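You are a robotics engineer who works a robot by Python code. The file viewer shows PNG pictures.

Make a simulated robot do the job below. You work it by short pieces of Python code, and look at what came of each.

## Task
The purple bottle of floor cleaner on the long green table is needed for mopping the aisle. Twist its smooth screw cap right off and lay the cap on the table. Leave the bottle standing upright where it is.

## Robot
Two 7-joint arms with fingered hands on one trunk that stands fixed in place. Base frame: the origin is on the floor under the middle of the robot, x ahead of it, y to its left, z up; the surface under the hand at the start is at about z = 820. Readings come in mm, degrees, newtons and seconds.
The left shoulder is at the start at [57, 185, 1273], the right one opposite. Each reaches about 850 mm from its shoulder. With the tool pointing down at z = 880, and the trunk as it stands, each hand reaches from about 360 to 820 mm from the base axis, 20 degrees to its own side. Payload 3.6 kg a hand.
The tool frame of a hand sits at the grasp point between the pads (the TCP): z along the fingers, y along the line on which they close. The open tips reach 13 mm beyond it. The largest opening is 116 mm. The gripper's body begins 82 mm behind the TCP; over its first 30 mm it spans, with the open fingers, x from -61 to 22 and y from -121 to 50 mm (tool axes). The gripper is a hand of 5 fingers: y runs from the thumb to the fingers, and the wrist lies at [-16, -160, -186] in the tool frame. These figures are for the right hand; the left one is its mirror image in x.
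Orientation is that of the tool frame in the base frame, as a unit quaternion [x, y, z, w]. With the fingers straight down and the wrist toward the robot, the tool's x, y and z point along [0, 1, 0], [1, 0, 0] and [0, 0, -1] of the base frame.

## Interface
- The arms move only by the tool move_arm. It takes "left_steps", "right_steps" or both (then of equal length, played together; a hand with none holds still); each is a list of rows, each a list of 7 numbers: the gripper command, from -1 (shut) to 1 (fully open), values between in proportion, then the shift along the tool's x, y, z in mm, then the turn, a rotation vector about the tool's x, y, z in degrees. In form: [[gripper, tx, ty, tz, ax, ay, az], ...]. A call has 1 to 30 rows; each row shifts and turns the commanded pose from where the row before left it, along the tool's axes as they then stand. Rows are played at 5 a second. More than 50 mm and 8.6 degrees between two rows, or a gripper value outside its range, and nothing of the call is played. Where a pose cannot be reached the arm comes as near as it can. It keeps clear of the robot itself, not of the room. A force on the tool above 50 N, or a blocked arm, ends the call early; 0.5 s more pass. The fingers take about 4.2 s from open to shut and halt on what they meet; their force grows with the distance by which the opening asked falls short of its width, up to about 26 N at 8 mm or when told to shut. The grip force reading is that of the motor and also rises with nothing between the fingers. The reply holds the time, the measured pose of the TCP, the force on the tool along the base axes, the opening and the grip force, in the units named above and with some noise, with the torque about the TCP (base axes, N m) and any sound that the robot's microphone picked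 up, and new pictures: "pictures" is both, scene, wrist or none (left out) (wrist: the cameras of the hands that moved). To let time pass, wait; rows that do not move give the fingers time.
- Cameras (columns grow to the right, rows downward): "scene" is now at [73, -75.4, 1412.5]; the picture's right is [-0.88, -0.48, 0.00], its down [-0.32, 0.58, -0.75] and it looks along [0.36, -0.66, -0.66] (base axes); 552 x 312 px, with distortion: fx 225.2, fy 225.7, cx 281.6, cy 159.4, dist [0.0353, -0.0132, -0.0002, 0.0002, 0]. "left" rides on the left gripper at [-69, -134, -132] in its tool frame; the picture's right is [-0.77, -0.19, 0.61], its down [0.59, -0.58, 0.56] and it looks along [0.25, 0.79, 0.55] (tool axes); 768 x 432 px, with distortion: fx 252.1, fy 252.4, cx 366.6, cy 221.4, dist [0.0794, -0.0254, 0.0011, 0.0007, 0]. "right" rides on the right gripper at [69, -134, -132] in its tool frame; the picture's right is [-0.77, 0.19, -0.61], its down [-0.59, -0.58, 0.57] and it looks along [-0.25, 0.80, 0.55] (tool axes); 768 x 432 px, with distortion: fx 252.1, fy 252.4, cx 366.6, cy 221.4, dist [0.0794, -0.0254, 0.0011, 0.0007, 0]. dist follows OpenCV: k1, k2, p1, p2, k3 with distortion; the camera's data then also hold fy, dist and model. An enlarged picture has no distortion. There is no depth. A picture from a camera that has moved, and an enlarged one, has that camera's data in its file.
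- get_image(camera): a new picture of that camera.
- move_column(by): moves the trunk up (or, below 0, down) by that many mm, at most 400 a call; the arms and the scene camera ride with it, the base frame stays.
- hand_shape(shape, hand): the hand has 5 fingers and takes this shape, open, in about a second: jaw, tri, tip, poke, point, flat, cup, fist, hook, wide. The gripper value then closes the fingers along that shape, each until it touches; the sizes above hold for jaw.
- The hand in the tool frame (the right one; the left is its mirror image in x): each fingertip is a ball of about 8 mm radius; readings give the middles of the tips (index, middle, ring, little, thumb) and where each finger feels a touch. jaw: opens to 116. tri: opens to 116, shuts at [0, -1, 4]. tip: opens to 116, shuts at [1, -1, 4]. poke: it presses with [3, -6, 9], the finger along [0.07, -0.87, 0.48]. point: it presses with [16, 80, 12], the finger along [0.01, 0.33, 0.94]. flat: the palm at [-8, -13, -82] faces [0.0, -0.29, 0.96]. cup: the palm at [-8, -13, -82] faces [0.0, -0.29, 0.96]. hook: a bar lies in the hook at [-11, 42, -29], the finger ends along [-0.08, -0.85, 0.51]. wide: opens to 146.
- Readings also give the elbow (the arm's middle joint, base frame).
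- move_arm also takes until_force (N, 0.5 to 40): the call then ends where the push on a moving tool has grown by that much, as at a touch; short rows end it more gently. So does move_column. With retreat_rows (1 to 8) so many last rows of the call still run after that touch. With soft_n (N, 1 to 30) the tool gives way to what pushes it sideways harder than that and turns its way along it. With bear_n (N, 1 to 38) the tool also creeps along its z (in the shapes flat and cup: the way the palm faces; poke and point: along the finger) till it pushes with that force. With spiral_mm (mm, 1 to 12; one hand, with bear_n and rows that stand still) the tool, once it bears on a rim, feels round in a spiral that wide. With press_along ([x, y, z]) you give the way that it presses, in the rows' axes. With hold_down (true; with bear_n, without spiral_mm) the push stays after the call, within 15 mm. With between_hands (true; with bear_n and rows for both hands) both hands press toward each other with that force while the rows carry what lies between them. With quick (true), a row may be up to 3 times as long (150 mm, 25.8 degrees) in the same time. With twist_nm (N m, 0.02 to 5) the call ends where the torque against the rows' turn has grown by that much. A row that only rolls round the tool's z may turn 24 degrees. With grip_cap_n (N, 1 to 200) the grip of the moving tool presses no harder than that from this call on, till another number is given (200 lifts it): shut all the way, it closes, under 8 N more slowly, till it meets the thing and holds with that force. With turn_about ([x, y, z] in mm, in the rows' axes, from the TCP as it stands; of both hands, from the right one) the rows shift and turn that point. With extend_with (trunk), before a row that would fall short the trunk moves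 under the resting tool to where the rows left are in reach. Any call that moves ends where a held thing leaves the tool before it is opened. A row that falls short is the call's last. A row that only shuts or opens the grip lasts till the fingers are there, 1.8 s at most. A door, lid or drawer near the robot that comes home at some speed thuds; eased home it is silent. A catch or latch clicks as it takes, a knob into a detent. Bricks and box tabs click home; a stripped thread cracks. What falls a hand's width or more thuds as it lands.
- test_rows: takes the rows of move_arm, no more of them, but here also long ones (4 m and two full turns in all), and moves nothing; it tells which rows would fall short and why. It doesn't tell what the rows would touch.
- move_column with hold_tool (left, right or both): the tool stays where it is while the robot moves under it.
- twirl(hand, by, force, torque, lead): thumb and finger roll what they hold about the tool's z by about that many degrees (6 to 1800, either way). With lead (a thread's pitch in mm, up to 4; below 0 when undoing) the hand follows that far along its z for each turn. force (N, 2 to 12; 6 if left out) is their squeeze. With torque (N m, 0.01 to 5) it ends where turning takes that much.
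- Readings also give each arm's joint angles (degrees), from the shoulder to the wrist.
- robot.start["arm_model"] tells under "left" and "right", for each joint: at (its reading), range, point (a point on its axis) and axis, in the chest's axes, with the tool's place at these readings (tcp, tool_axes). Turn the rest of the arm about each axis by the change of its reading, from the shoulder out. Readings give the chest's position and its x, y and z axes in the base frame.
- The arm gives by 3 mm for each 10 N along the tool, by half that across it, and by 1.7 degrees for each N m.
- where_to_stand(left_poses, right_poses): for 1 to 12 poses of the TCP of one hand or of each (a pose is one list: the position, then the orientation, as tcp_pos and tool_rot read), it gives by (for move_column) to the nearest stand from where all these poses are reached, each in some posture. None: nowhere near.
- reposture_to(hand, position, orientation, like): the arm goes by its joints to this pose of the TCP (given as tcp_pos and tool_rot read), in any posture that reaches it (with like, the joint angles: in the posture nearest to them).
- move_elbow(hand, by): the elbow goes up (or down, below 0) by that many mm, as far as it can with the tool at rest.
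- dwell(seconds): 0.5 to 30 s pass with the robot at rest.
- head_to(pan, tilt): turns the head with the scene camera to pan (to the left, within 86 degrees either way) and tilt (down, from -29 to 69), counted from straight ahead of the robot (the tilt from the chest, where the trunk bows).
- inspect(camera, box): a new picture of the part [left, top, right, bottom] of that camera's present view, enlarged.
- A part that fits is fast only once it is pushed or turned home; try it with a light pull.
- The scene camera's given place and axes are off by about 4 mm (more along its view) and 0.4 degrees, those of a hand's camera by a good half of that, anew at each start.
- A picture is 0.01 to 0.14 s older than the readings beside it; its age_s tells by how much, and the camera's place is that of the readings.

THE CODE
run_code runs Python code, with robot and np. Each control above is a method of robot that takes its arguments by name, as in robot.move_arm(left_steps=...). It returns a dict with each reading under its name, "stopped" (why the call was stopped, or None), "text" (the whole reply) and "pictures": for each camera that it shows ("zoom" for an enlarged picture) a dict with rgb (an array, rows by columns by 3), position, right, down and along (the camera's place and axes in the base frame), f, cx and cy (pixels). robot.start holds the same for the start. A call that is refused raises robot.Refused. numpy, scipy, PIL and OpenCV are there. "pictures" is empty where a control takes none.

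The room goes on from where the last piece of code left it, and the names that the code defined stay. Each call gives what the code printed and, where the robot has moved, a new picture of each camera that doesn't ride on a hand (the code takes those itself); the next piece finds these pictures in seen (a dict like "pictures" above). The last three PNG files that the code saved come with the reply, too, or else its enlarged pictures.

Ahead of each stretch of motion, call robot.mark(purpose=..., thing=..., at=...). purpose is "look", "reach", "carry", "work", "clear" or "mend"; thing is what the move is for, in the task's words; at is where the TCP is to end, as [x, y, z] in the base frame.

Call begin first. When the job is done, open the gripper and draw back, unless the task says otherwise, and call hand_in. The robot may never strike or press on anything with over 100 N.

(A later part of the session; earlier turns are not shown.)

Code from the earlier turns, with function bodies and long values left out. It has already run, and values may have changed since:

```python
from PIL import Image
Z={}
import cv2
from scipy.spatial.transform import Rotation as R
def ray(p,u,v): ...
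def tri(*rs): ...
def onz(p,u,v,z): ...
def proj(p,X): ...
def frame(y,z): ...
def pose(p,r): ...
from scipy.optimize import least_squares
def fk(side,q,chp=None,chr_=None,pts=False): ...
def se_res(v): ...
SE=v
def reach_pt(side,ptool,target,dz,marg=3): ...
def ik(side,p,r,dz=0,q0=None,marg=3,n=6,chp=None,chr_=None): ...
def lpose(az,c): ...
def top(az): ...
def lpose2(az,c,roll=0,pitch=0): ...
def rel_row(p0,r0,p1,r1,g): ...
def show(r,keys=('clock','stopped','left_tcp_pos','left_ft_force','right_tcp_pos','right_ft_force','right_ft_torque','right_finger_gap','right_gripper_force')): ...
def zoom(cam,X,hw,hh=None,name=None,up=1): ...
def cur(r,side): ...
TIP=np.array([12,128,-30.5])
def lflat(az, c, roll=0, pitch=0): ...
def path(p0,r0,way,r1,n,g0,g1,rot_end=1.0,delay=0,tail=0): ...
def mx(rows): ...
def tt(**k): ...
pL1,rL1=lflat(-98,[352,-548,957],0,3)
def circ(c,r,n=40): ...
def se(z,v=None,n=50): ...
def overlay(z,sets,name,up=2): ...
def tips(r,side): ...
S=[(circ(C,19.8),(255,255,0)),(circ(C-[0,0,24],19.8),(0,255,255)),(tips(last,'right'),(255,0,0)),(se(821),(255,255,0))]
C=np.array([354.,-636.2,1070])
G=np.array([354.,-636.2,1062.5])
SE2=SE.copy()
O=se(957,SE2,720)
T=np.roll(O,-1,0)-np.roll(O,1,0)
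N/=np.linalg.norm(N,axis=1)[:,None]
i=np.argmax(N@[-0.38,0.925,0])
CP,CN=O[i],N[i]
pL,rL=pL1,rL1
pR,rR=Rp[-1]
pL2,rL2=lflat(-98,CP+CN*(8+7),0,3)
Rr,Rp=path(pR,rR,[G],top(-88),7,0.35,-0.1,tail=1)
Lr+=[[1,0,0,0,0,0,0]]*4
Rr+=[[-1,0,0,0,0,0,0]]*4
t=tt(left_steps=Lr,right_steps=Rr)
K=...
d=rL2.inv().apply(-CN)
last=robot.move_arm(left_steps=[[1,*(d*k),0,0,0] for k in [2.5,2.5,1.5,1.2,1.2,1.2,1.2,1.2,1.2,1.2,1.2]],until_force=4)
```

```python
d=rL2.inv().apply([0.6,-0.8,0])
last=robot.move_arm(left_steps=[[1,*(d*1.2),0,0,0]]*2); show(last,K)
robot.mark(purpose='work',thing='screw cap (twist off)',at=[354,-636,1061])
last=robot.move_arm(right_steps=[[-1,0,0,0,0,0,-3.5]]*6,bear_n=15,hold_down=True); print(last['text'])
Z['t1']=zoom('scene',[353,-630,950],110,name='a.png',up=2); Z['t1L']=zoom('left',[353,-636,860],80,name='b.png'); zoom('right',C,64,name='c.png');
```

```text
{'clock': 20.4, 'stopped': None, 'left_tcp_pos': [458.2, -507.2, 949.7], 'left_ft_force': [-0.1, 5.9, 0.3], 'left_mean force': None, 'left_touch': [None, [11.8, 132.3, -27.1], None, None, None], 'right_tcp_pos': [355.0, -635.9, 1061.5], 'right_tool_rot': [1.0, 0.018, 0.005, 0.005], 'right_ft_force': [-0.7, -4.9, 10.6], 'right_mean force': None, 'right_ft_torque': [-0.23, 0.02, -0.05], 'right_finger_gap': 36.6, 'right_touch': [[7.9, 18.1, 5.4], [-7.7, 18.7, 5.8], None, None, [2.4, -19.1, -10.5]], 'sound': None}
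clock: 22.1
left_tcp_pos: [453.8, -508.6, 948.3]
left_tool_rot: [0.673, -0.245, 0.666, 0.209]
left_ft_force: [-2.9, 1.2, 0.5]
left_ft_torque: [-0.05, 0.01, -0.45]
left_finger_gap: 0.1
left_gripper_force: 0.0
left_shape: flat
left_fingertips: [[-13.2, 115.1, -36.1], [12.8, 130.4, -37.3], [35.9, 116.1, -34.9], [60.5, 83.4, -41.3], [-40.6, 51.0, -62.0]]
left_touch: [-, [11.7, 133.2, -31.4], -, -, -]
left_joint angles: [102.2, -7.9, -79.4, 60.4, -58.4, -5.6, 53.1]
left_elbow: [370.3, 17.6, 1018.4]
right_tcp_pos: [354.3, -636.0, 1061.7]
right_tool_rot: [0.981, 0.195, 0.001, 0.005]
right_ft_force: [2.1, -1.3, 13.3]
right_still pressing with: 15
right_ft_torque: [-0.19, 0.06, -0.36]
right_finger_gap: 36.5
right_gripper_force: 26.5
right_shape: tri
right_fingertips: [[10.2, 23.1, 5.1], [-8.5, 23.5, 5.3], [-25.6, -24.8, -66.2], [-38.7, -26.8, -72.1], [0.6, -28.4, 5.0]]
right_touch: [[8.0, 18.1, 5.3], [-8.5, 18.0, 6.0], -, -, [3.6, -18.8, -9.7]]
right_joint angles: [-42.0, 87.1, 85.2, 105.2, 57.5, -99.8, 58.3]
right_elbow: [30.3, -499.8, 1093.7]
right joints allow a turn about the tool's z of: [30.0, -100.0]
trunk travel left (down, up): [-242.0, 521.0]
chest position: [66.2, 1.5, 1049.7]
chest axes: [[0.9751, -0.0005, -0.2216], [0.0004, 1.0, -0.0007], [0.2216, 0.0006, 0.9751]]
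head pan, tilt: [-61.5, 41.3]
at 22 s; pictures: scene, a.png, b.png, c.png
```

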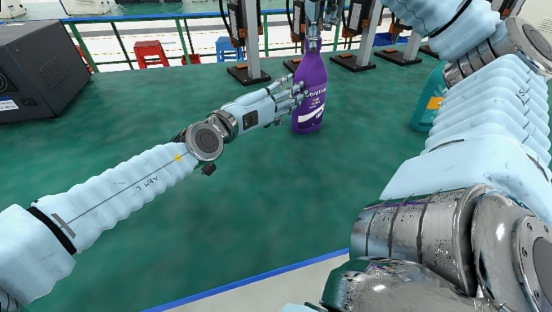

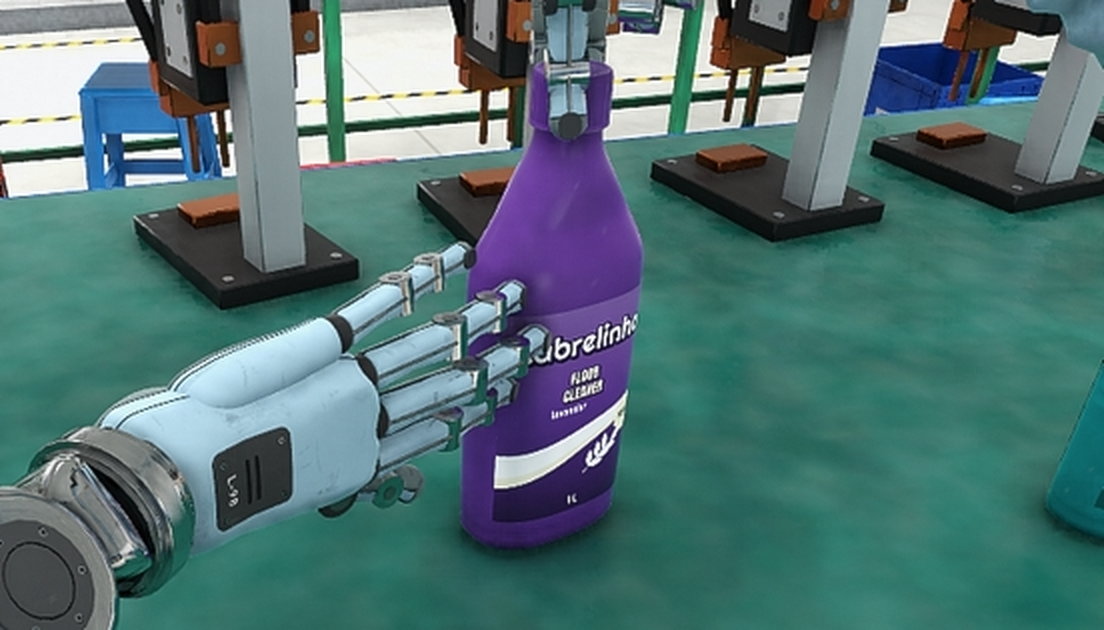

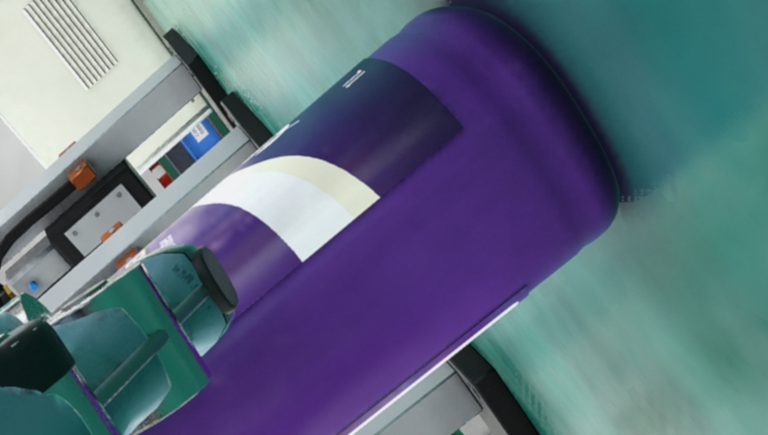

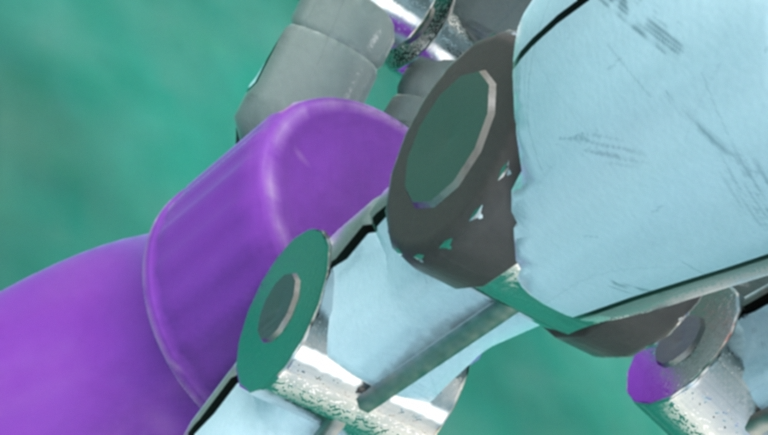

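```python
a0,e=tri(ray(Z['pre'],478/2,513/2),ray(Z['preL'],505,180));print(a0,e)
b0,e=tri(ray(Z['pre'],560/2,503/2),ray(Z['preL'],370,79));print(b0,e)
a1,e=tri(ray(Z['t1'],494/2,520/2),ray(Z['t1L'],461,128));print(a1,e)
b1,e=tri(ray(Z['t1'],572/2,499/2),ray(Z['t1L'],354,77));print(b1,e)
for k,(a,b) in {'pre':((478,513),(560,503)),'t1':((494,520),(572,499)),'d':((408,473),(593,453))}.items():
    A_=onz(Z[k],a[0]/2,a[1]/2,840);B_=onz(Z[k],b[0]/2,b[1]/2,846);print(k,A_.round(1),B_.round(1),np.degrees(np.arctan2(*(A_-B_)[1::-1])).round(1))
Z['t1b']=zoom('scene',[353,-636,870],50)
for th in (63,):
    v=SE.copy();v[2]=np.radians(th); overlay(Z['t1b'],[(se(823,v),(255,255,0))],'a.png')
overlay(Z['d'],[(se(823,SE),(255,255,0))],'b.png')
pL,rL=cur(last,'left')
for roll in (0,-45,-90):
 for az in (-80,-86,-92):
  out=[]
  for c in ([388,-595,968],[400,-603,968],[400,-610,968],[400,-617,968]):
    p0,r0=lflat(az,[385,-570,968],roll,2); p,r=lflat(az,c,roll,2)
    t=tt(left_steps=[rel_row(pL,rL,p0,r0,1),rel_row(p0,r0,p,r,1)])[0]
    out.append('ok' if t.startswith('every') else t[t.find('short by'):][:16])
  print(roll,az,out)
```

```text
[ 374.67983019 -588.07779792  840.57790939] [np.float64(0.43741979974565376), np.float64(0.43741979974558143)]
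[ 332.29881523 -609.73467197  847.20047894] [np.float64(0.4731733964872828), np.float64(0.4731733964872555)]
[ 361.6366066  -583.52110341  842.20938619] [np.float64(0.01793709480442112), np.float64(0.01793709480447734)]
[ 327.23120048 -616.12772991  848.4688831 ] [np.float64(0.10318047352891577), np.float64(0.10318047352893096)]
pre [ 374.6 -588.3  840. ] [ 333.4 -612.2  846. ] 30.1
t1 [ 363.  -586.6  840. ] [ 328.6 -620.   846. ] 44.2
d [ 376.4 -591.7  840. ] [ 333.6 -615.4  846. ] 28.9
0 -80 ['ok', 'ok', 'ok', 'short by 13.0 mm']
0 -86 ['ok', 'ok', 'ok', 'ok']
0 -92 ['ok', 'ok', 'ok', 'short by 19.0 mm']
-45 -80 ['ok', 'ok', 'ok', 'short by 13.0 mm']
-45 -86 ['ok', 'ok', 'ok', 'ok']
-45 -92 ['ok', 'ok', 'ok', 'short by 17.0 mm']
-90 -80 ['ok', 'ok', 'ok', 'short by 12.0 mm']
-90 -86 ['ok', 'ok', 'ok', 'short by 15.0 mm']
-90 -92 ['ok', 'short by 5.0 mm ', 'short by 11.0 mm', 'short by 18.0 mm']
at 22 s; pictures: scene, a.png, b.png
```

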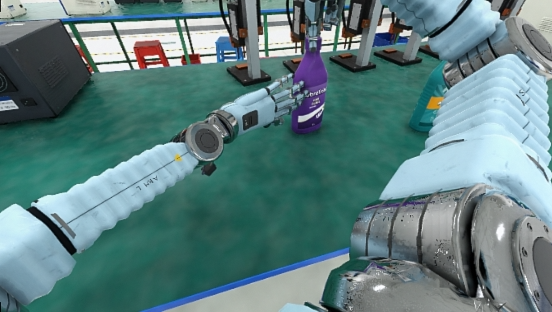

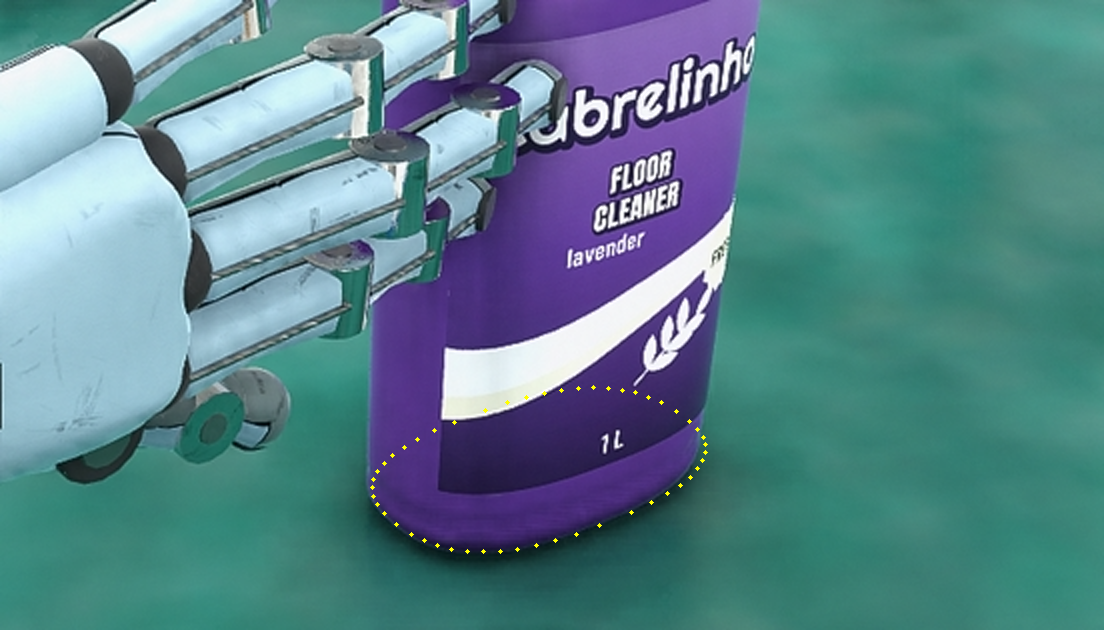

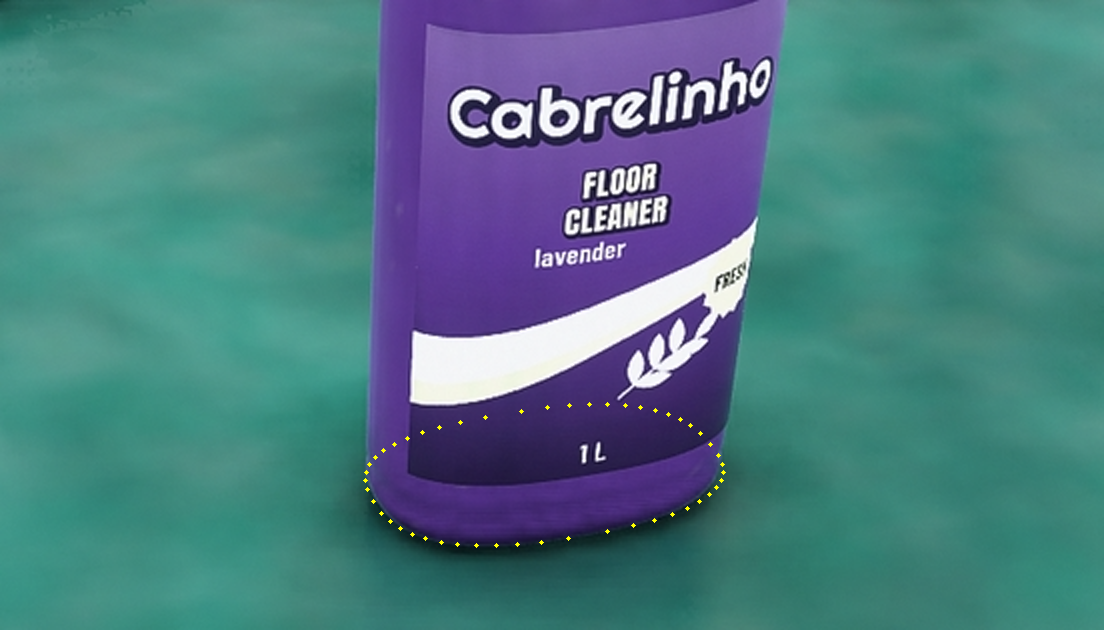

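```python
Z['t1c']=zoom('right',C,64)
overlay(Z['t1c'],[(circ(C,19.5),(255,255,0)),(circ(C-[0,0,24.5],20),(0,255,255))],'a.png',1.5)
for k,uv in [('f',(455/1.5,250/1.5)),('e',(447,129)),('t1c',(301,154))]:
    X=onz(Z[k],*uv,1070)-C;print(k,X.round(1),np.degrees(np.arctan2(X[1],X[0])).round(1))
Z['t1s']=zoom('scene',C,26,name='b.png',up=2)
```

```text
f [14.1 -0.2  0. ] -0.7
e [11.2 -3.3  0. ] -16.4
t1c [13.7  5.2  0. ] 20.9
at 22 s; pictures: a.png, b.png
```

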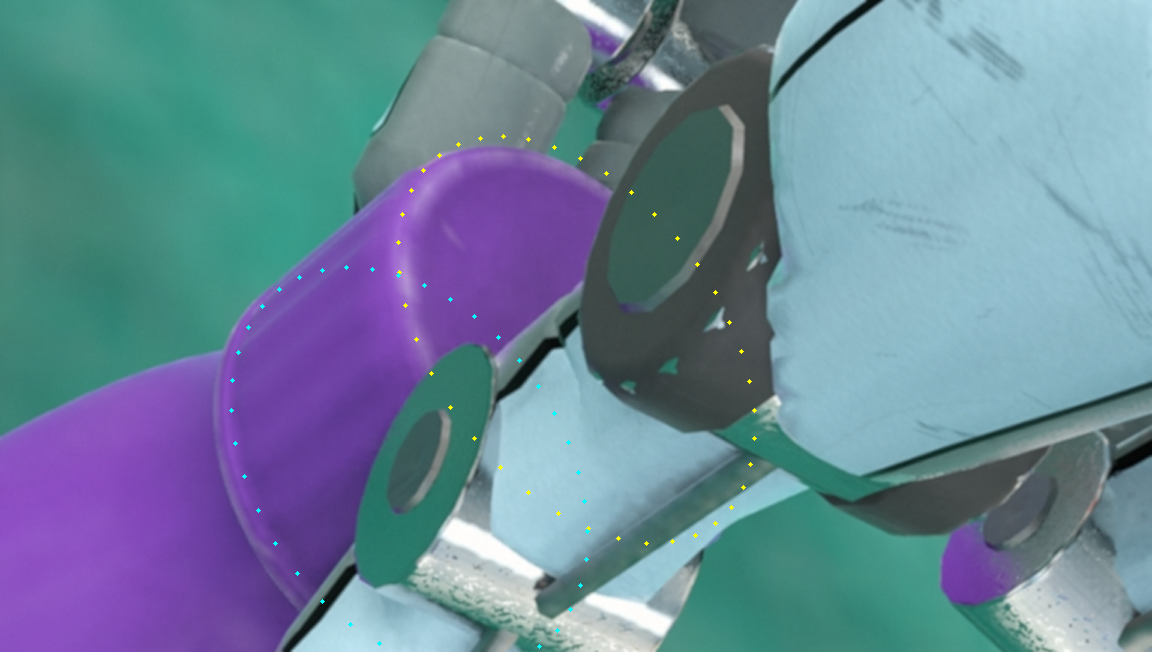

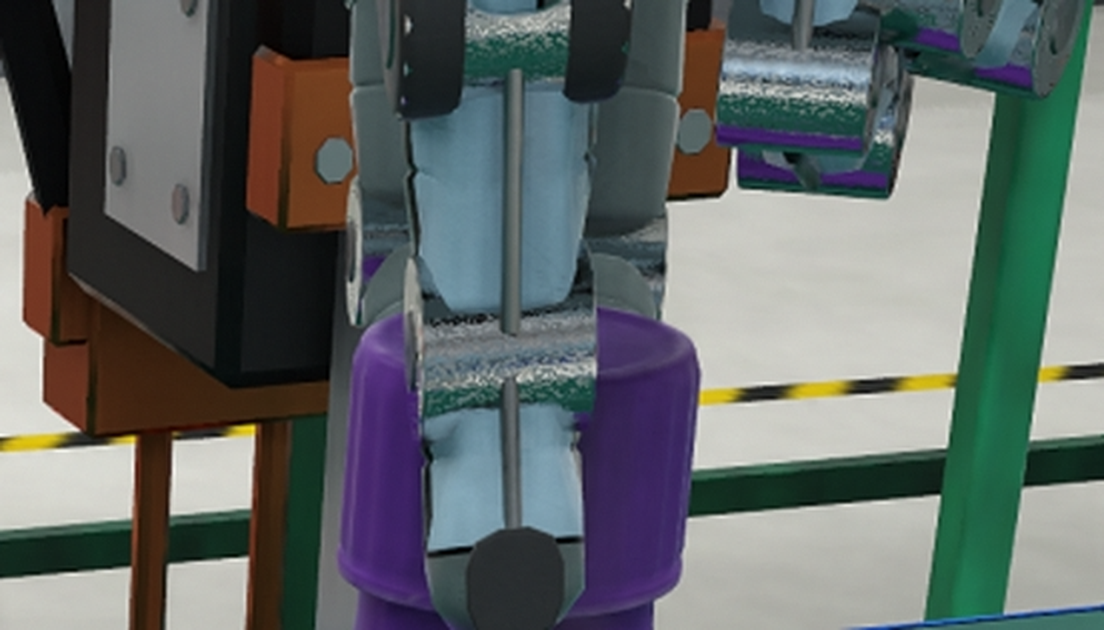

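```python
SE3=SE.copy();SE3[:2]=[354,-635.5];SE3[2]=np.radians(38)
O=se(968,SE3,720); T=np.roll(O,-1,0)-np.roll(O,1,0); N=np.stack([T[:,1],-T[:,0],0*T[:,0]],1);N/=np.linalg.norm(N,axis=1)[:,None]
a=np.radians(70); i=np.argmax(N@[np.cos(a),np.sin(a),0]); CP,CN=O[i],N[i]; print(CP,CN)
ball=CP+CN*7
pL,rL=cur(last,'left'); tip0=pL+rL.apply(TIP)
pL3,rL3=lflat(-86,ball+[0,5,1],0,2)
pm,rm=lflat(-93,[360,-575,962],0,2.5)
Lr,Lp=path(pL,rL,[pm],rL3,9,1,1)
print([ (p+r.apply(TIP)).round().tolist() for p,r in Lp])
Rr=[[-1,0,0,0,0,0,k] for k in [3,4.5,4.5,4.5,4.5,3,0,0,0]]
t=tt(left_steps=Lr,right_steps=Rr);print(t)
if t==['every row is in reach']:
    robot.mark(purpose='mend',thing='purple bottle (turn it back and brace it better)',at=pL3.tolist())
    last=robot.move_arm(left_steps=Lr,right_steps=Rr); show(last,K); print(tips(last,'left')[1])
    Z['m']=zoom('scene',[353,-630,950],110,name='a.png',up=2); Z['mL']=zoom('left',[353,-636,860],80,name='b.png'); Z['mR']=zoom('right',[370,-605,970],110,name='c.png')
```

```text
[ 380.90598579 -593.89171982  968.        ] [ 0.34022424  0.94034433 -0.        ]
[[353.0, -592.0, 956.0], [355.0, -591.0, 957.0], [357.0, -591.0, 958.0], [360.0, -590.0, 959.0], [363.0, -589.0, 960.0], [366.0, -588.0, 961.0], [368.0, -587.0, 962.0], [370.0, -586.0, 962.0], [372.0, -586.0, 963.0]]
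['every row is in reach']
{'clock': 25.1, 'stopped': None, 'left_tcp_pos': [458.4, -479.8, 955.0], 'left_ft_force': [0.5, 2.8, 0.8], 'left_mean force': None, 'left_touch': [None, [15.7, 136.9, -30.4], None, None, None], 'right_tcp_pos': [354.8, -636.1, 1061.1], 'right_tool_rot': [1.0, -0.006, 0.007, 0.006], 'right_ft_force': [-0.4, -3.6, 16.1], 'right_mean force': None, 'right_ft_torque': [-0.17, -0.04, 0.08], 'right_finger_gap': 26.6, 'right_touch': [[9.2, 18.0, 5.7], [-6.8, 20.4, 4.5], None, None, [1.0, -18.1, -9.9]], 'sound': None}
[ 379.00915829 -585.74311156  962.54263655]
at 25 s; pictures: scene, a.png, b.png, c.png
```

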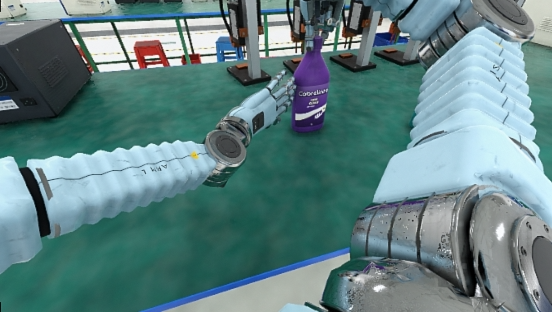

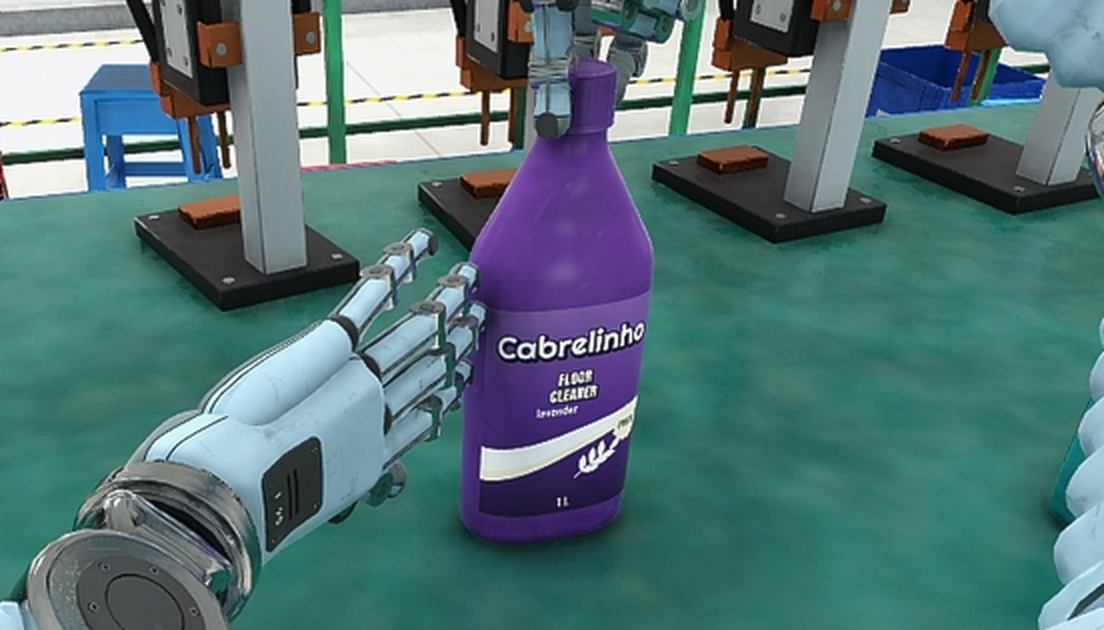

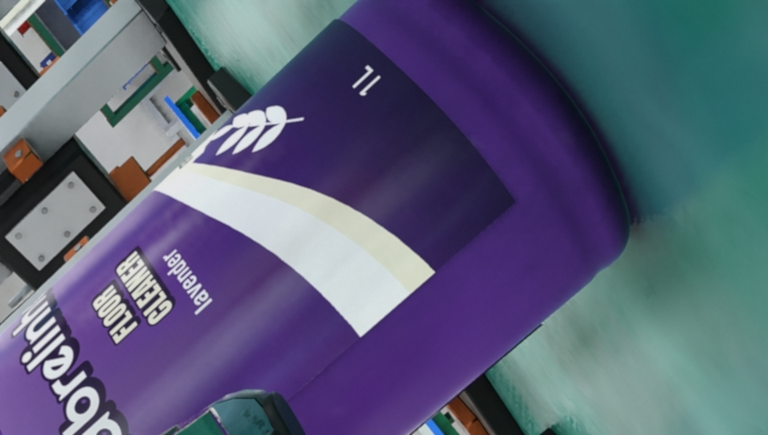

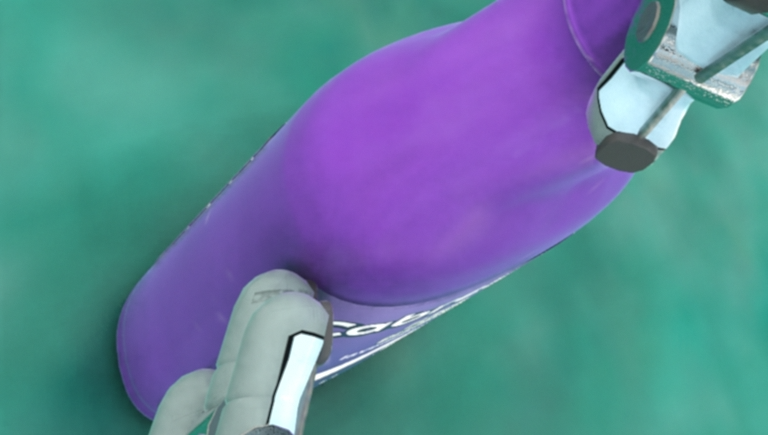

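```python
print(last['right_fingertips'],last['right_gripper_force'],last['left_fingertips'])
K=K+('right_fingertips','left_ft_torque')
robot.mark(purpose='work',thing='purple bottle (hold it still)',at=[458,-484,955])
last=robot.move_arm(right_steps=[[-1,0,0,0,0,0,0]]*2,bear_n=22,hold_down=True); show(last,K)
pL,rL=Lp[-1]
piv=pL+rL.apply([12,45,-55]); Q=R.from_rotvec([0,0,np.radians(4.5)])
pL4=piv+Q.apply(pL-piv)+[0,-4.5,0]; rL4=Q*rL
Lr,Lp=path(pL,rL,[pL4],rL4,5,1,1)
t=tt(left_steps=Lr);print(t)
if t==['every row is in reach']:
    last=robot.move_arm(left_steps=Lr); show(last,K); print(tips(last,'left')[1],last['left_fingertips'][1])
    Z['m2']=zoom('scene',[353,-630,950],110,name='a.png',up=2); zoom('right',[370,-605,970],110,name='c.png')
```

```text
[[10.2, 23.1, 5.1], [-9.3, 24.0, 4.0], [-25.6, -24.8, -66.2], [-38.7, -26.8, -72.1], [-0.4, -27.6, 5.4]] 26.3 [[-13.2, 115.1, -36.1], [11.7, 128.3, -31.4], [35.9, 116.1, -34.9], [60.5, 83.4, -41.3], [-40.6, 51.0, -62.0]]
{'clock': 26.0, 'stopped': None, 'left_tcp_pos': [457.5, -480.7, 953.7], 'left_ft_force': [1.6, 1.8, -0.2], 'left_mean force': [0.96, 1.71, 0.72], 'left_touch': [None, [16.8, 137.0, -29.4], None, None, None], 'right_tcp_pos': [354.8, -636.0, 1060.9], 'right_tool_rot': [1.0, -0.007, 0.006, 0.007], 'right_ft_force': [-0.6, -3.4, 20.9], 'right_mean force': [-0.01, -3.19, 19.79], 'right_ft_torque': [-0.14, -0.01, 0.05], 'right_finger_gap': 26.6, 'right_touch': [[9.2, 17.3, 4.8], [-7.3, 19.4, 4.5], None, None, [0.6, -17.1, -11.0]], 'sound': None, 'right_fingertips': [[10.2, 23.1, 5.1], [-9.3, 24.0, 4.0], [-25.6, -24.8, -66.2], [-38.7, -26.8, -72.1], [-1.2, -26.5, 5.4]], 'left_ft_torque': [-0.06, 0.02, -0.1]}
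['every row is in reach']
{'clock': 27.3, 'stopped': None, 'left_tcp_pos': [455.4, -479.3, 954.2], 'left_ft_force': [2.0, 5.6, 0.2], 'left_mean force': None, 'left_touch': [None, [16.5, 137.6, -30.3], None, None, None], 'right_tcp_pos': [354.8, -636.1, 1060.8], 'right_tool_rot': [1.0, -0.008, 0.006, 0.008], 'right_ft_force': [-0.4, -4.1, 22.7], 'right_mean force': None, 'right_ft_torque': [-0.17, 0.01, 0.02], 'right_finger_gap': 26.6, 'right_touch': [[9.0, 17.6, 4.8], [-6.9, 20.0, 4.8], None, None, [1.3, -17.4, -10.9]], 'sound': None, 'right_fingertips': [[10.2, 23.1, 5.1], [-9.3, 24.0, 4.0], [-25.6, -24.8, -66.2], [-38.7, -26.8, -72.1], [-1.2, -26.5, 5.4]], 'left_ft_torque': [-0.11, 0.05, -0.24]}
[ 383.87539454 -589.76395102  963.09810875] [12.7, 127.5, -31.3]
at 27 s; pictures: scene, a.png, c.png
```

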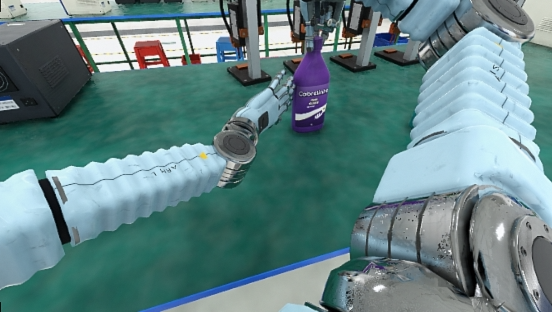

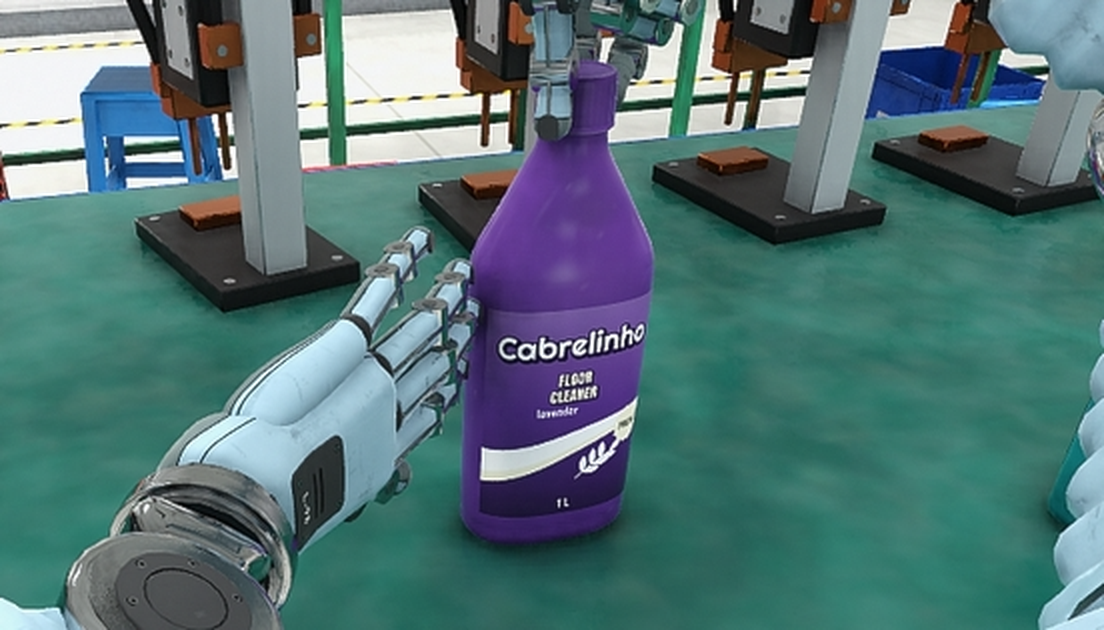

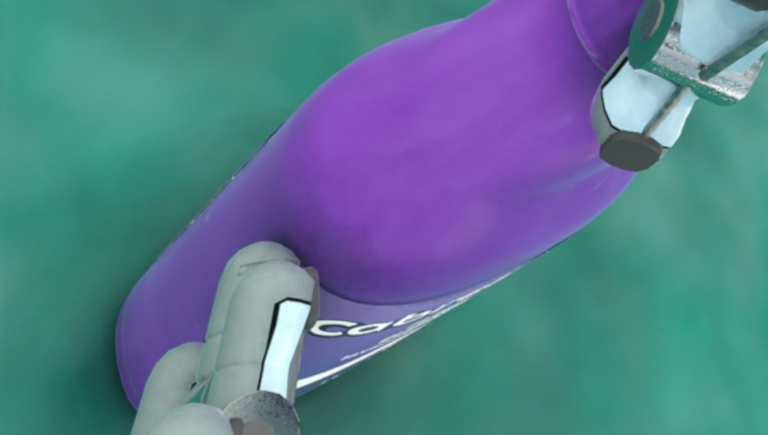

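```python
robot.mark(purpose='mend',thing='purple bottle (reset the brace)',at=[443,-478,954])
pL,rL=Lp[-1]
pts=[pL+np.array(d) for d in [(-3,3.5,0),(-8,6.5,0),(-13,7,0),(-13,4.5,0),(-12.3,2.7,0),(-12,1.5,0)]]
Lr=[rel_row(a,rL,b,rL,1) for a,b in zip([pL]+pts[:-1],pts)]; Lp=[(pts[-1],rL)]
last=robot.move_arm(left_steps=Lr); show(last,K); print(tips(last,'left')[1],last['left_fingertips'][1])
robot.mark(purpose='work',thing='screw cap (press and twist)',at=[354,-636,1061])
last=robot.move_arm(right_steps=[[-1,0,0,0,0,0,0]]*2,bear_n=31,hold_down=True); show(last,K)
Z['m3']=zoom('scene',[353,-630,950],110,name='a.png',up=2); Z['m3L']=zoom('left',[353,-636,860],80,name='b.png'); Z['m3c']=zoom('right',C,64,name='c.png')
```

```text
{'clock': 29.0, 'stopped': None, 'left_tcp_pos': [441.2, -478.2, 954.9], 'left_ft_force': [-2.1, 8.5, -0.3], 'left_mean force': None, 'left_touch': [None, [16.2, 137.8, -32.7], None, None, None], 'right_tcp_pos': [355.0, -636.1, 1060.8], 'right_tool_rot': [1.0, -0.009, 0.007, 0.008], 'right_ft_force': [1.1, -6.4, 22.1], 'right_mean force': None, 'right_ft_torque': [-0.18, 0.04, 0.02], 'right_finger_gap': 26.7, 'right_touch': [[8.3, 17.9, 4.9], [-7.6, 20.0, 4.9], None, None, [1.3, -17.8, -10.9]], 'sound': None, 'right_fingertips': [[10.2, 23.1, 5.1], [-9.3, 24.0, 4.0], [-25.6, -24.8, -66.2], [-38.7, -26.8, -72.1], [-1.2, -26.5, 5.4]], 'left_ft_torque': [-0.06, -0.05, -0.95]}
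[ 365.00972682 -588.03740515  962.83956556] [12.0, 129.2, -33.1]
{'clock': 29.8, 'stopped': None, 'left_tcp_pos': [440.5, -478.8, 956.1], 'left_ft_force': [-3.4, 6.3, -0.6], 'left_mean force': [-2.75, 6.59, -0.2], 'left_touch': [None, [15.8, 137.6, -31.7], None, None, None], 'right_tcp_pos': [355.2, -635.0, 1061.1], 'right_tool_rot': [1.0, -0.009, 0.008, 0.009], 'right_ft_force': [1.2, -6.7, 30.3], 'right_mean force': [0.43, -5.98, 27.27], 'right_ft_torque': [-0.12, -0.06, -0.02], 'right_finger_gap': 26.9, 'right_touch': [[9.5, 19.0, 5.5], [-6.7, 19.7, 4.9], None, None, [1.2, -18.3, -10.5]], 'sound': None, 'right_fingertips': [[10.2, 23.1, 5.1], [-9.3, 25.5, 3.1], [-25.6, -24.8, -66.2], [-38.7, -26.8, -72.1], [-1.2, -26.5, 5.4]], 'left_ft_torque': [-0.09, -0.04, -0.86]}
at 30 s; pictures: scene, a.png, b.png, c.png
```

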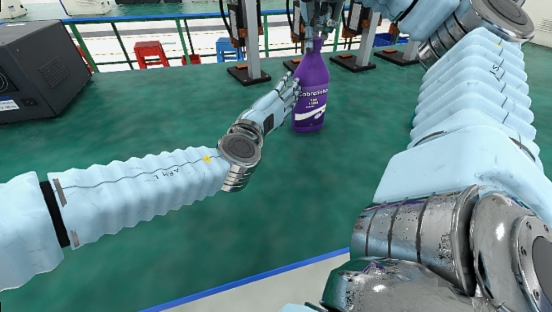

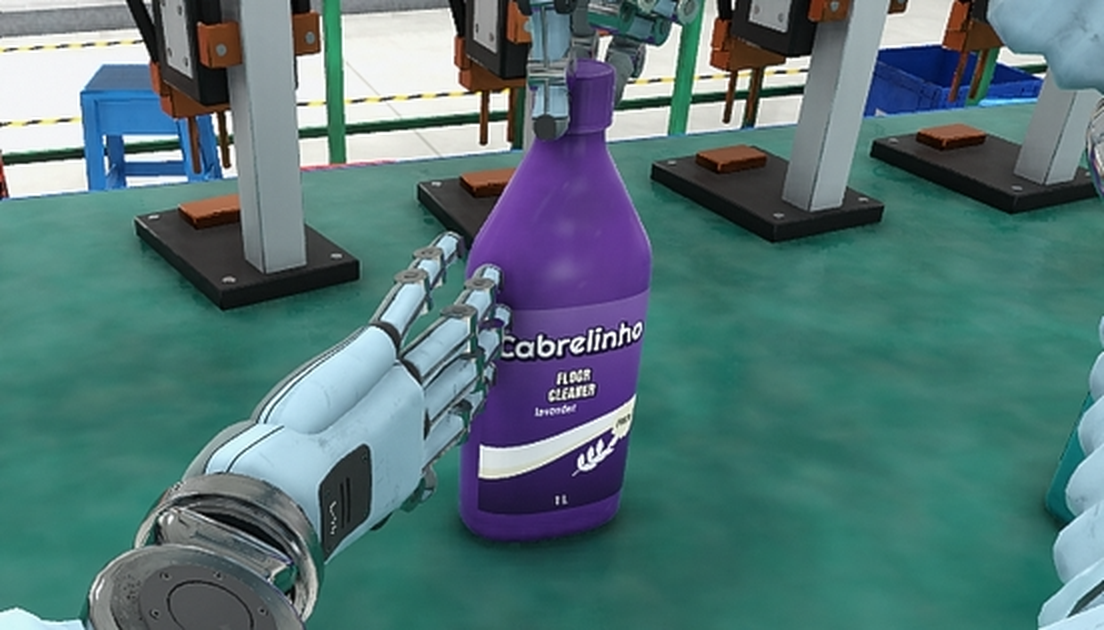

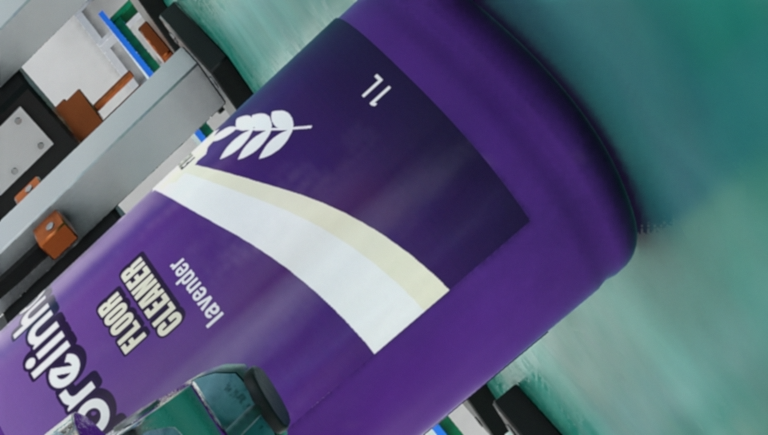

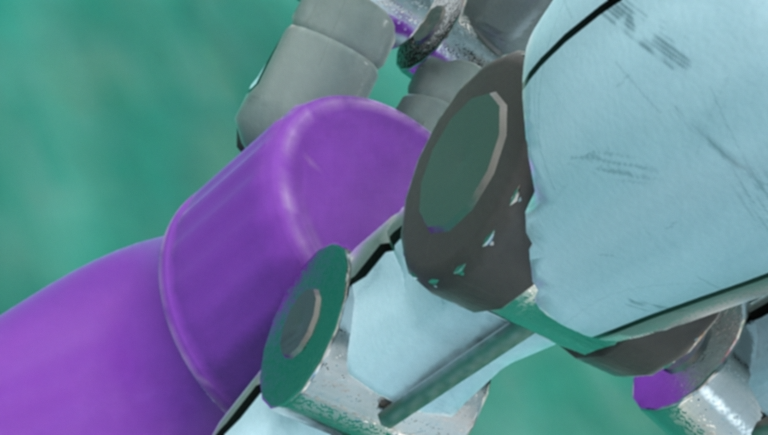

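```python
pL,rL=Lp[-1]; p2=pL+[4,-2,0]
last=robot.move_arm(left_steps=[rel_row(pL,rL,p2,rL,1)]); Lp=[(p2,rL)]; show(last,K)
last=robot.move_arm(right_steps=[[-1,0,0,0,0,0,-4]]*5,bear_n=32,hold_down=True); print(last['text'])
Z['t2']=zoom('scene',[353,-630,950],110,name='a.png',up=2); Z['t2L']=zoom('left',[353,-636,860],80,name='b.png'); Z['t2c']=zoom('right',C,64,name='c.png')
```

```text
{'clock': 30.4, 'stopped': None, 'left_tcp_pos': [442.0, -479.3, 955.2], 'left_ft_force': [-4.1, 8.8, 0.6], 'left_mean force': None, 'left_touch': [None, [15.5, 137.5, -32.4], None, None, None], 'right_tcp_pos': [355.3, -634.9, 1061.1], 'right_tool_rot': [1.0, -0.009, 0.008, 0.009], 'right_ft_force': [1.8, -7.7, 29.9], 'right_mean force': None, 'right_ft_torque': [-0.17, 0.04, -0.05], 'right_finger_gap': 27.4, 'right_touch': [[9.1, 18.8, 5.0], [-7.4, 21.2, 4.6], None, None, [1.5, -17.3, -11.6]], 'sound': None, 'right_fingertips': [[10.2, 23.1, 5.1], [-9.3, 25.5, 3.1], [-25.6, -24.8, -66.2], [-38.7, -26.8, -72.1], [-2.3, -26.1, 5.0]], 'left_ft_torque': [-0.07, -0.02, -1.16]}
clock: 31.9
left_tcp_pos: [441.8, -480.1, 955.3]
left_tool_rot: [0.697, -0.143, 0.693, 0.117]
left_ft_force: [-5.7, 8.1, -1.8]
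left_ft_torque: [-0.12, -0.04, -1.23]
left_finger_gap: 0.1
left_gripper_force: 0.1
left_shape: flat
left_fingertips: [[-13.2, 115.1, -36.1], [12.3, 130.0, -32.3], [35.9, 116.1, -34.9], [60.5, 83.4, -41.3], [-40.6, 51.0, -62.0]]
left_touch: [-, [15.6, 137.1, -31.8], -, -, -]
left_joint angles: [112.2, -6.6, -89.4, 76.6, -14.5, -38.3, 25.2]
left_elbow: [369.6, 9.9, 1061.7]
right_tcp_pos: [354.5, -635.8, 1060.7]
right_tool_rot: [0.988, 0.156, 0.004, 0.012]
right_ft_force: [0.1, -6.9, 30.6]
right_still pressing with: 32
right_ft_torque: [-0.28, 0.08, -0.51]
right_finger_gap: 28.2
right_gripper_force: 26.3
right_shape: tri
right_fingertips: [[10.4, 24.6, 5.2], [-10.2, 23.3, 4.5], [-25.6, -24.8, -66.2], [-38.7, -26.8, -72.1], [3.2, -24.5, 5.7]]
right_touch: [[8.4, 20.3, 4.9], [-8.0, 19.7, 7.1], -, -, [5.7, -15.5, -12.5]]
right_joint angles: [-40.2, 88.4, 82.6, 105.1, 54.8, -102.3, 62.6]
right_elbow: [39.2, -499.3, 1096.9]
right joints allow a turn about the tool's z of: [30.0, -100.0]
trunk travel left (down, up): [-242.0, 521.0]
chest position: [64.9, 1.5, 1049.5]
chest axes: [[0.9751, -0.0009, -0.2217], [0.0005, 1.0, -0.0021], [0.2217, 0.002, 0.9751]]
head pan, tilt: [-61.5, 41.3]
at 32 s; pictures: scene, a.png, b.png, c.png
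```

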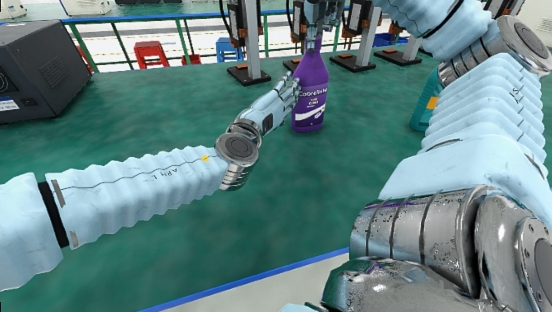

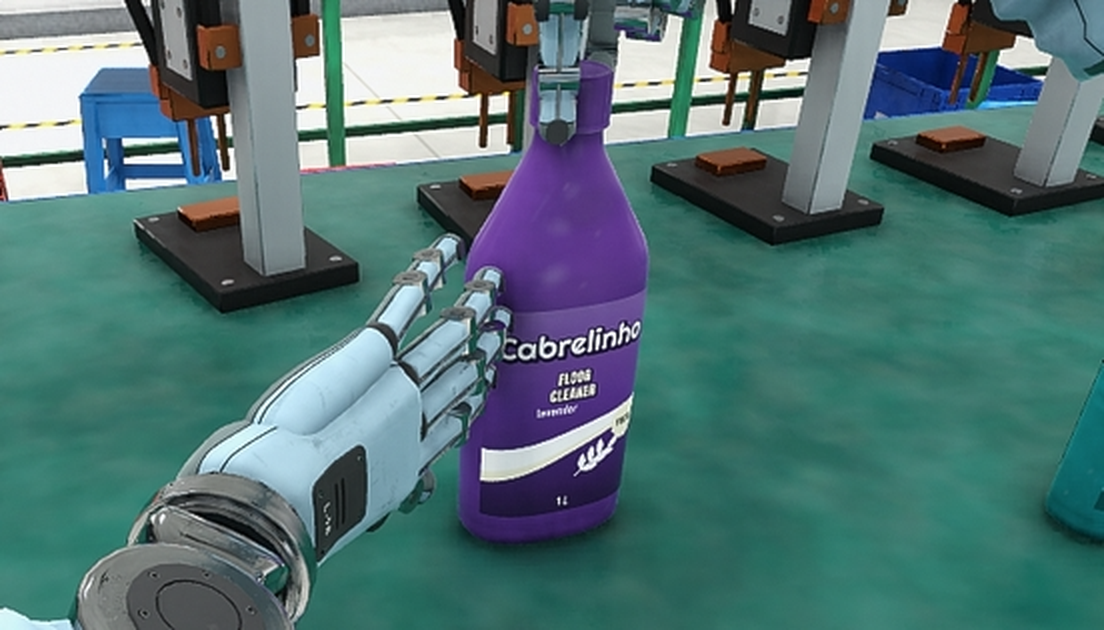

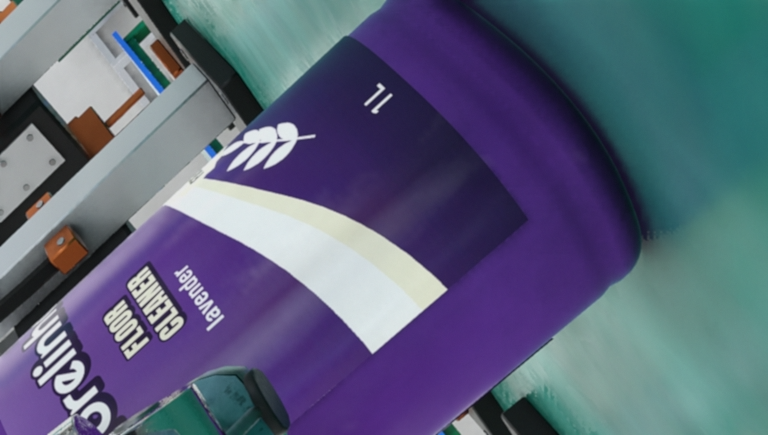

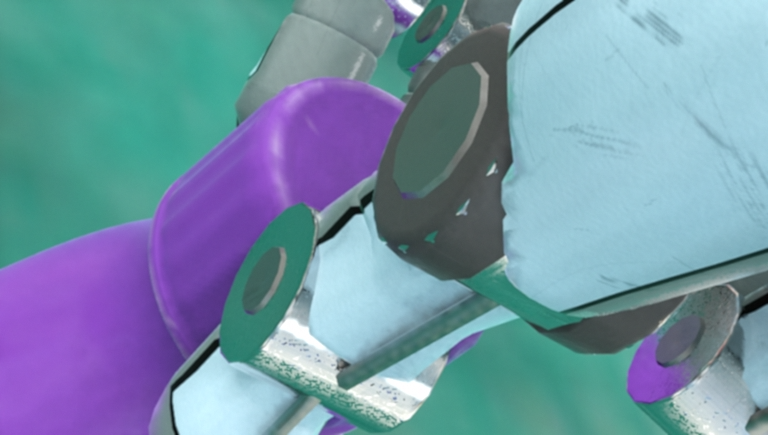

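```python
from scipy.optimize import minimize
def capfit(z,outline_top,outline_bot):
    def f(v):
        c=np.array([v[0],v[1],1070.]);res=[]
        for pts,cc,rr in ((outline_top,c-[0,0,1],19.2),(outline_bot,c-[0,0,24],20.2)):
            for uv in pts: res.append(np.linalg.norm(onz(z,*uv,cc[2])-cc)-rr)
        return res
    o=least_squares(f,C[:2]);return np.r_[o.x,1070],np.round(o.fun,1)
for k,sc,tp,bt in [('t1c',(301,154),[(333,98),(370,106),(403,124)],[(143,265),(155,335),(195,400)]),
                   ('m3c',(313,163),[(345,97),(390,108),(425,128)],[(161,270),(175,340),(215,400)]),
                   ('t2c',(311,126),[(330,78),(370,85),(402,101)],[(150,250),(160,310),(183,355)]),
                   ('f',(455/1.5,250/1.5),[(345,103),(420,130),(478,205)],[(167,275),(190,360),(255,418)])]:
    c,res=capfit(Z[k],tp,bt);X=onz(Z[k],*sc,1070)-c;print(k,c.round(1),res,X.round(1),np.degrees(np.arctan2(X[1],X[0])).round(1))
for k,(a,b) in {'preL':((505,180),(370,79)),'t1L':((461,128),(354,77)),'mL':((513,201),(366,78)),'m3L':((528,219),(376,90)),'t2L':((526,218),(378,99))}.items():
    s_={'preL':('pre',(478,513),(560,503)),'t1L':('t1',(494,520),(572,499)),'mL':('m',(481,512),(562,502)),'m3L':('m3',(479,509),(560,500)),'t2L':('t2',(481,512),(562,501))}[k]
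    A_=tri(ray(Z[k],*a),ray(Z[s_[0]],s_[1][0]/2,s_[1][1]/2))[0];B_=tri(ray(Z[k],*b),ray(Z[s_[0]],s_[2][0]/2,s_[2][1]/2))[0]
    print(k,A_.round(1),B_.round(1),np.degrees(np.arctan2(*(A_-B_)[1::-1])).round(1))
Z['t2s']=zoom('scene',C-[0,0,8],26,name='b.png',up=2)
```

```text
t1c [ 355.3 -634.5 1070. ] [-0.4  0.4  1.  -0.3  0.3  0.9] [12.4  3.5  0. ] 15.9
m3c [ 353.3 -638.1 1070. ] [-0.4  0.4  1.1 -0.3  0.5  0.9] [13.   0.3  0. ] 1.3
t2c [ 356.6 -638.8 1070. ] [-0.6  0.4  1.1 -0.4  0.4  1. ] [12.6  1.   0. ] 4.3
f [ 354.3 -636.3 1070. ] [-0.   0.4  0.4  0.1  0.5  0.2] [13.8 -0.   0. ] -0.2
preL [ 374.7 -588.1  840.6] [ 332.3 -609.7  847.2] 27.1
t1L [ 361.6 -583.5  842.2] [ 327.2 -616.1  848.5] 43.5
mL [ 373.6 -589.2  841.4] [ 331.7 -610.5  848.2] 26.9
m3L [ 374.5 -589.7  841.8] [ 332.4 -610.4  848.7] 26.2
t2L [ 374.1 -591.1  841.2] [ 333.2 -614.6  848. ] 29.9
at 32 s; pictures: b.png
```

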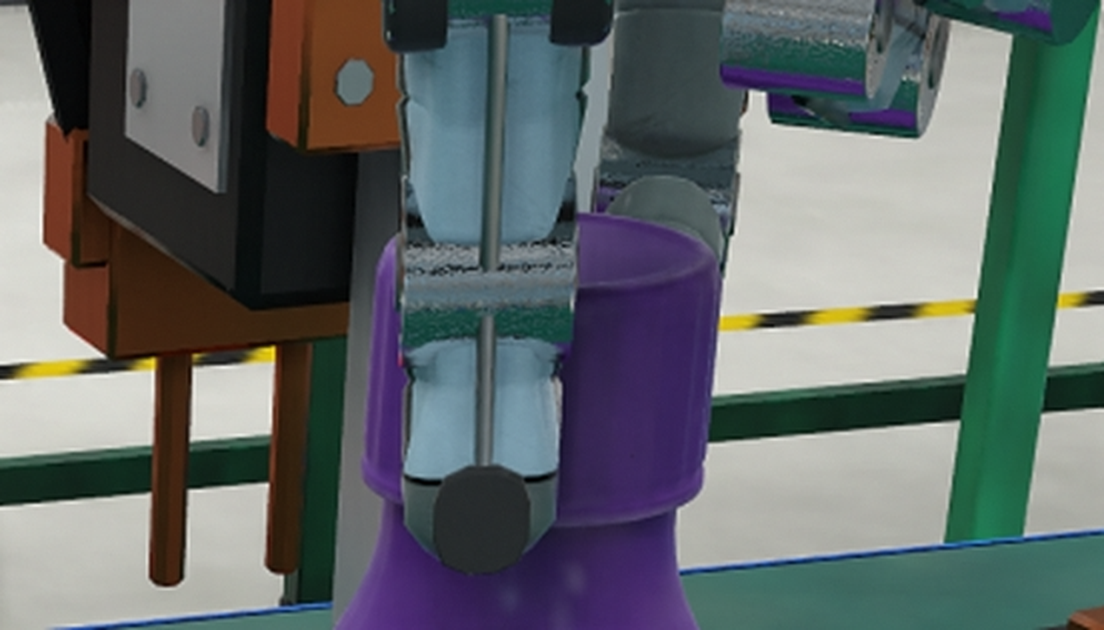

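```python
pL,rL=cur(last,'left');pR,rR=cur(last,'right')
def shake(az,pitch=0):
    a=np.radians(az); z=np.array([np.cos(a),np.sin(a),0]); return frame(np.cross(z,[0,0,-1]),z)
def lroll(az,roll):
    # jaw hand, wrist->TCP line horizontal at azimuth az; roll 0 thumb down ... -180 handshake
    a=np.radians(az)+np.arctan2(160,186); z=np.array([np.cos(a),np.sin(a),0]); r=frame(np.cross(z,[0,0,1]),z)
    return R.from_rotvec(np.array([np.cos(np.radians(az)),np.sin(np.radians(az)),0])*np.radians(roll))*r
def short(t): return 'ok' if t[0].startswith('every') else ' | '.join(x[:5]+x[x.find('row'):x.find('degrees')] for x in t)
for x in (360,400,440,480):
  for y in (-530,-510,-490):
    out=[]
    for az in (-120,-130):
        r1=shake(az);p1=np.array([x,y,945.]); pm=np.array([x+40,-420,985.]); rm=lroll(-85,-90); pp=p1-r1.apply([0,0,70])
        t=tt(left_steps=[rel_row(pL,rL,pm,rm,1),rel_row(pm,rm,pp,r1,1),rel_row(pp,r1,p1,r1,1)])
        out.append(short(t))
    print(x,y,out)
chp=np.array(last['chest position']);chr_=np.array(last['chest axes']).T
for x,y in [(360,-520),(400,-510),(440,-510),(480,-490)]:
    print(x,y,[(az,float(ik('right',np.array([x,y,1070]),top(az),q0=last['right_joint angles'],n=1,marg=0.5,chp=chp,chr_=chr_)[0])) for az in (-90,-75,-60,-30,0,30,45,60)])
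```

```text
360 -530 ["left row 3 (row 3: the arm would meet the robot's body; short by 10.0 mm and 0.0 ", 'ok']
360 -510 ['ok', 'ok']
360 -490 ['ok', 'ok']
400 -530 ["left row 3 (row 3: the arm would meet the robot's body; short by 15.0 mm and 0.0 ", "left row 3 (row 3: the arm would meet the robot's body; short by 4.0 mm and 0.0 "]
400 -510 ['ok', 'ok']
400 -490 ['ok', 'ok']
440 -530 ["left row 3 (row 3: the arm would meet the robot's body; short by 19.0 mm and 0.0 ", "left row 3 (row 3: the arm would meet the robot's body; short by 16.0 mm and 0.0 "]
440 -510 ['ok', 'ok']
440 -490 ['ok', 'ok']
480 -530 ["left row 3 (row 3: the arm would meet the robot's body; short by 25.0 mm and 0.0 ", "left row 3 (row 3: the arm would meet the robot's body; short by 68.0 mm and 0.0 "]
480 -510 ['ok', "left row 3 (row 3: the arm would meet the robot's body; short by 12.0 mm and 0.0 "]
480 -490 ['ok', 'ok']
360 -520 [(-90, 27.1), (-75, 0.0), (-60, 0.0), (-30, 0.0), (0, 0.0), (30, 0.0), (45, 0.0), (60, 0.0)]
400 -510 [(-90, 27.1), (-75, 0.0), (-60, 0.0), (-30, 0.0), (0, 0.0), (30, 0.0), (45, 0.0), (60, 0.0)]
440 -510 [(-90, 0.0), (-75, 0.0), (-60, 0.0), (-30, 0.0), (0, 0.0), (30, 0.0), (45, 0.0), (60, 0.0)]
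480 -490 [(-90, 0.0), (-75, 0.0), (-60, 0.0), (-30, 0.0), (0, 0.0), (30, 0.0), (45, 0.0), (60, 0.0)]
at 32 s; pictures: scene
```

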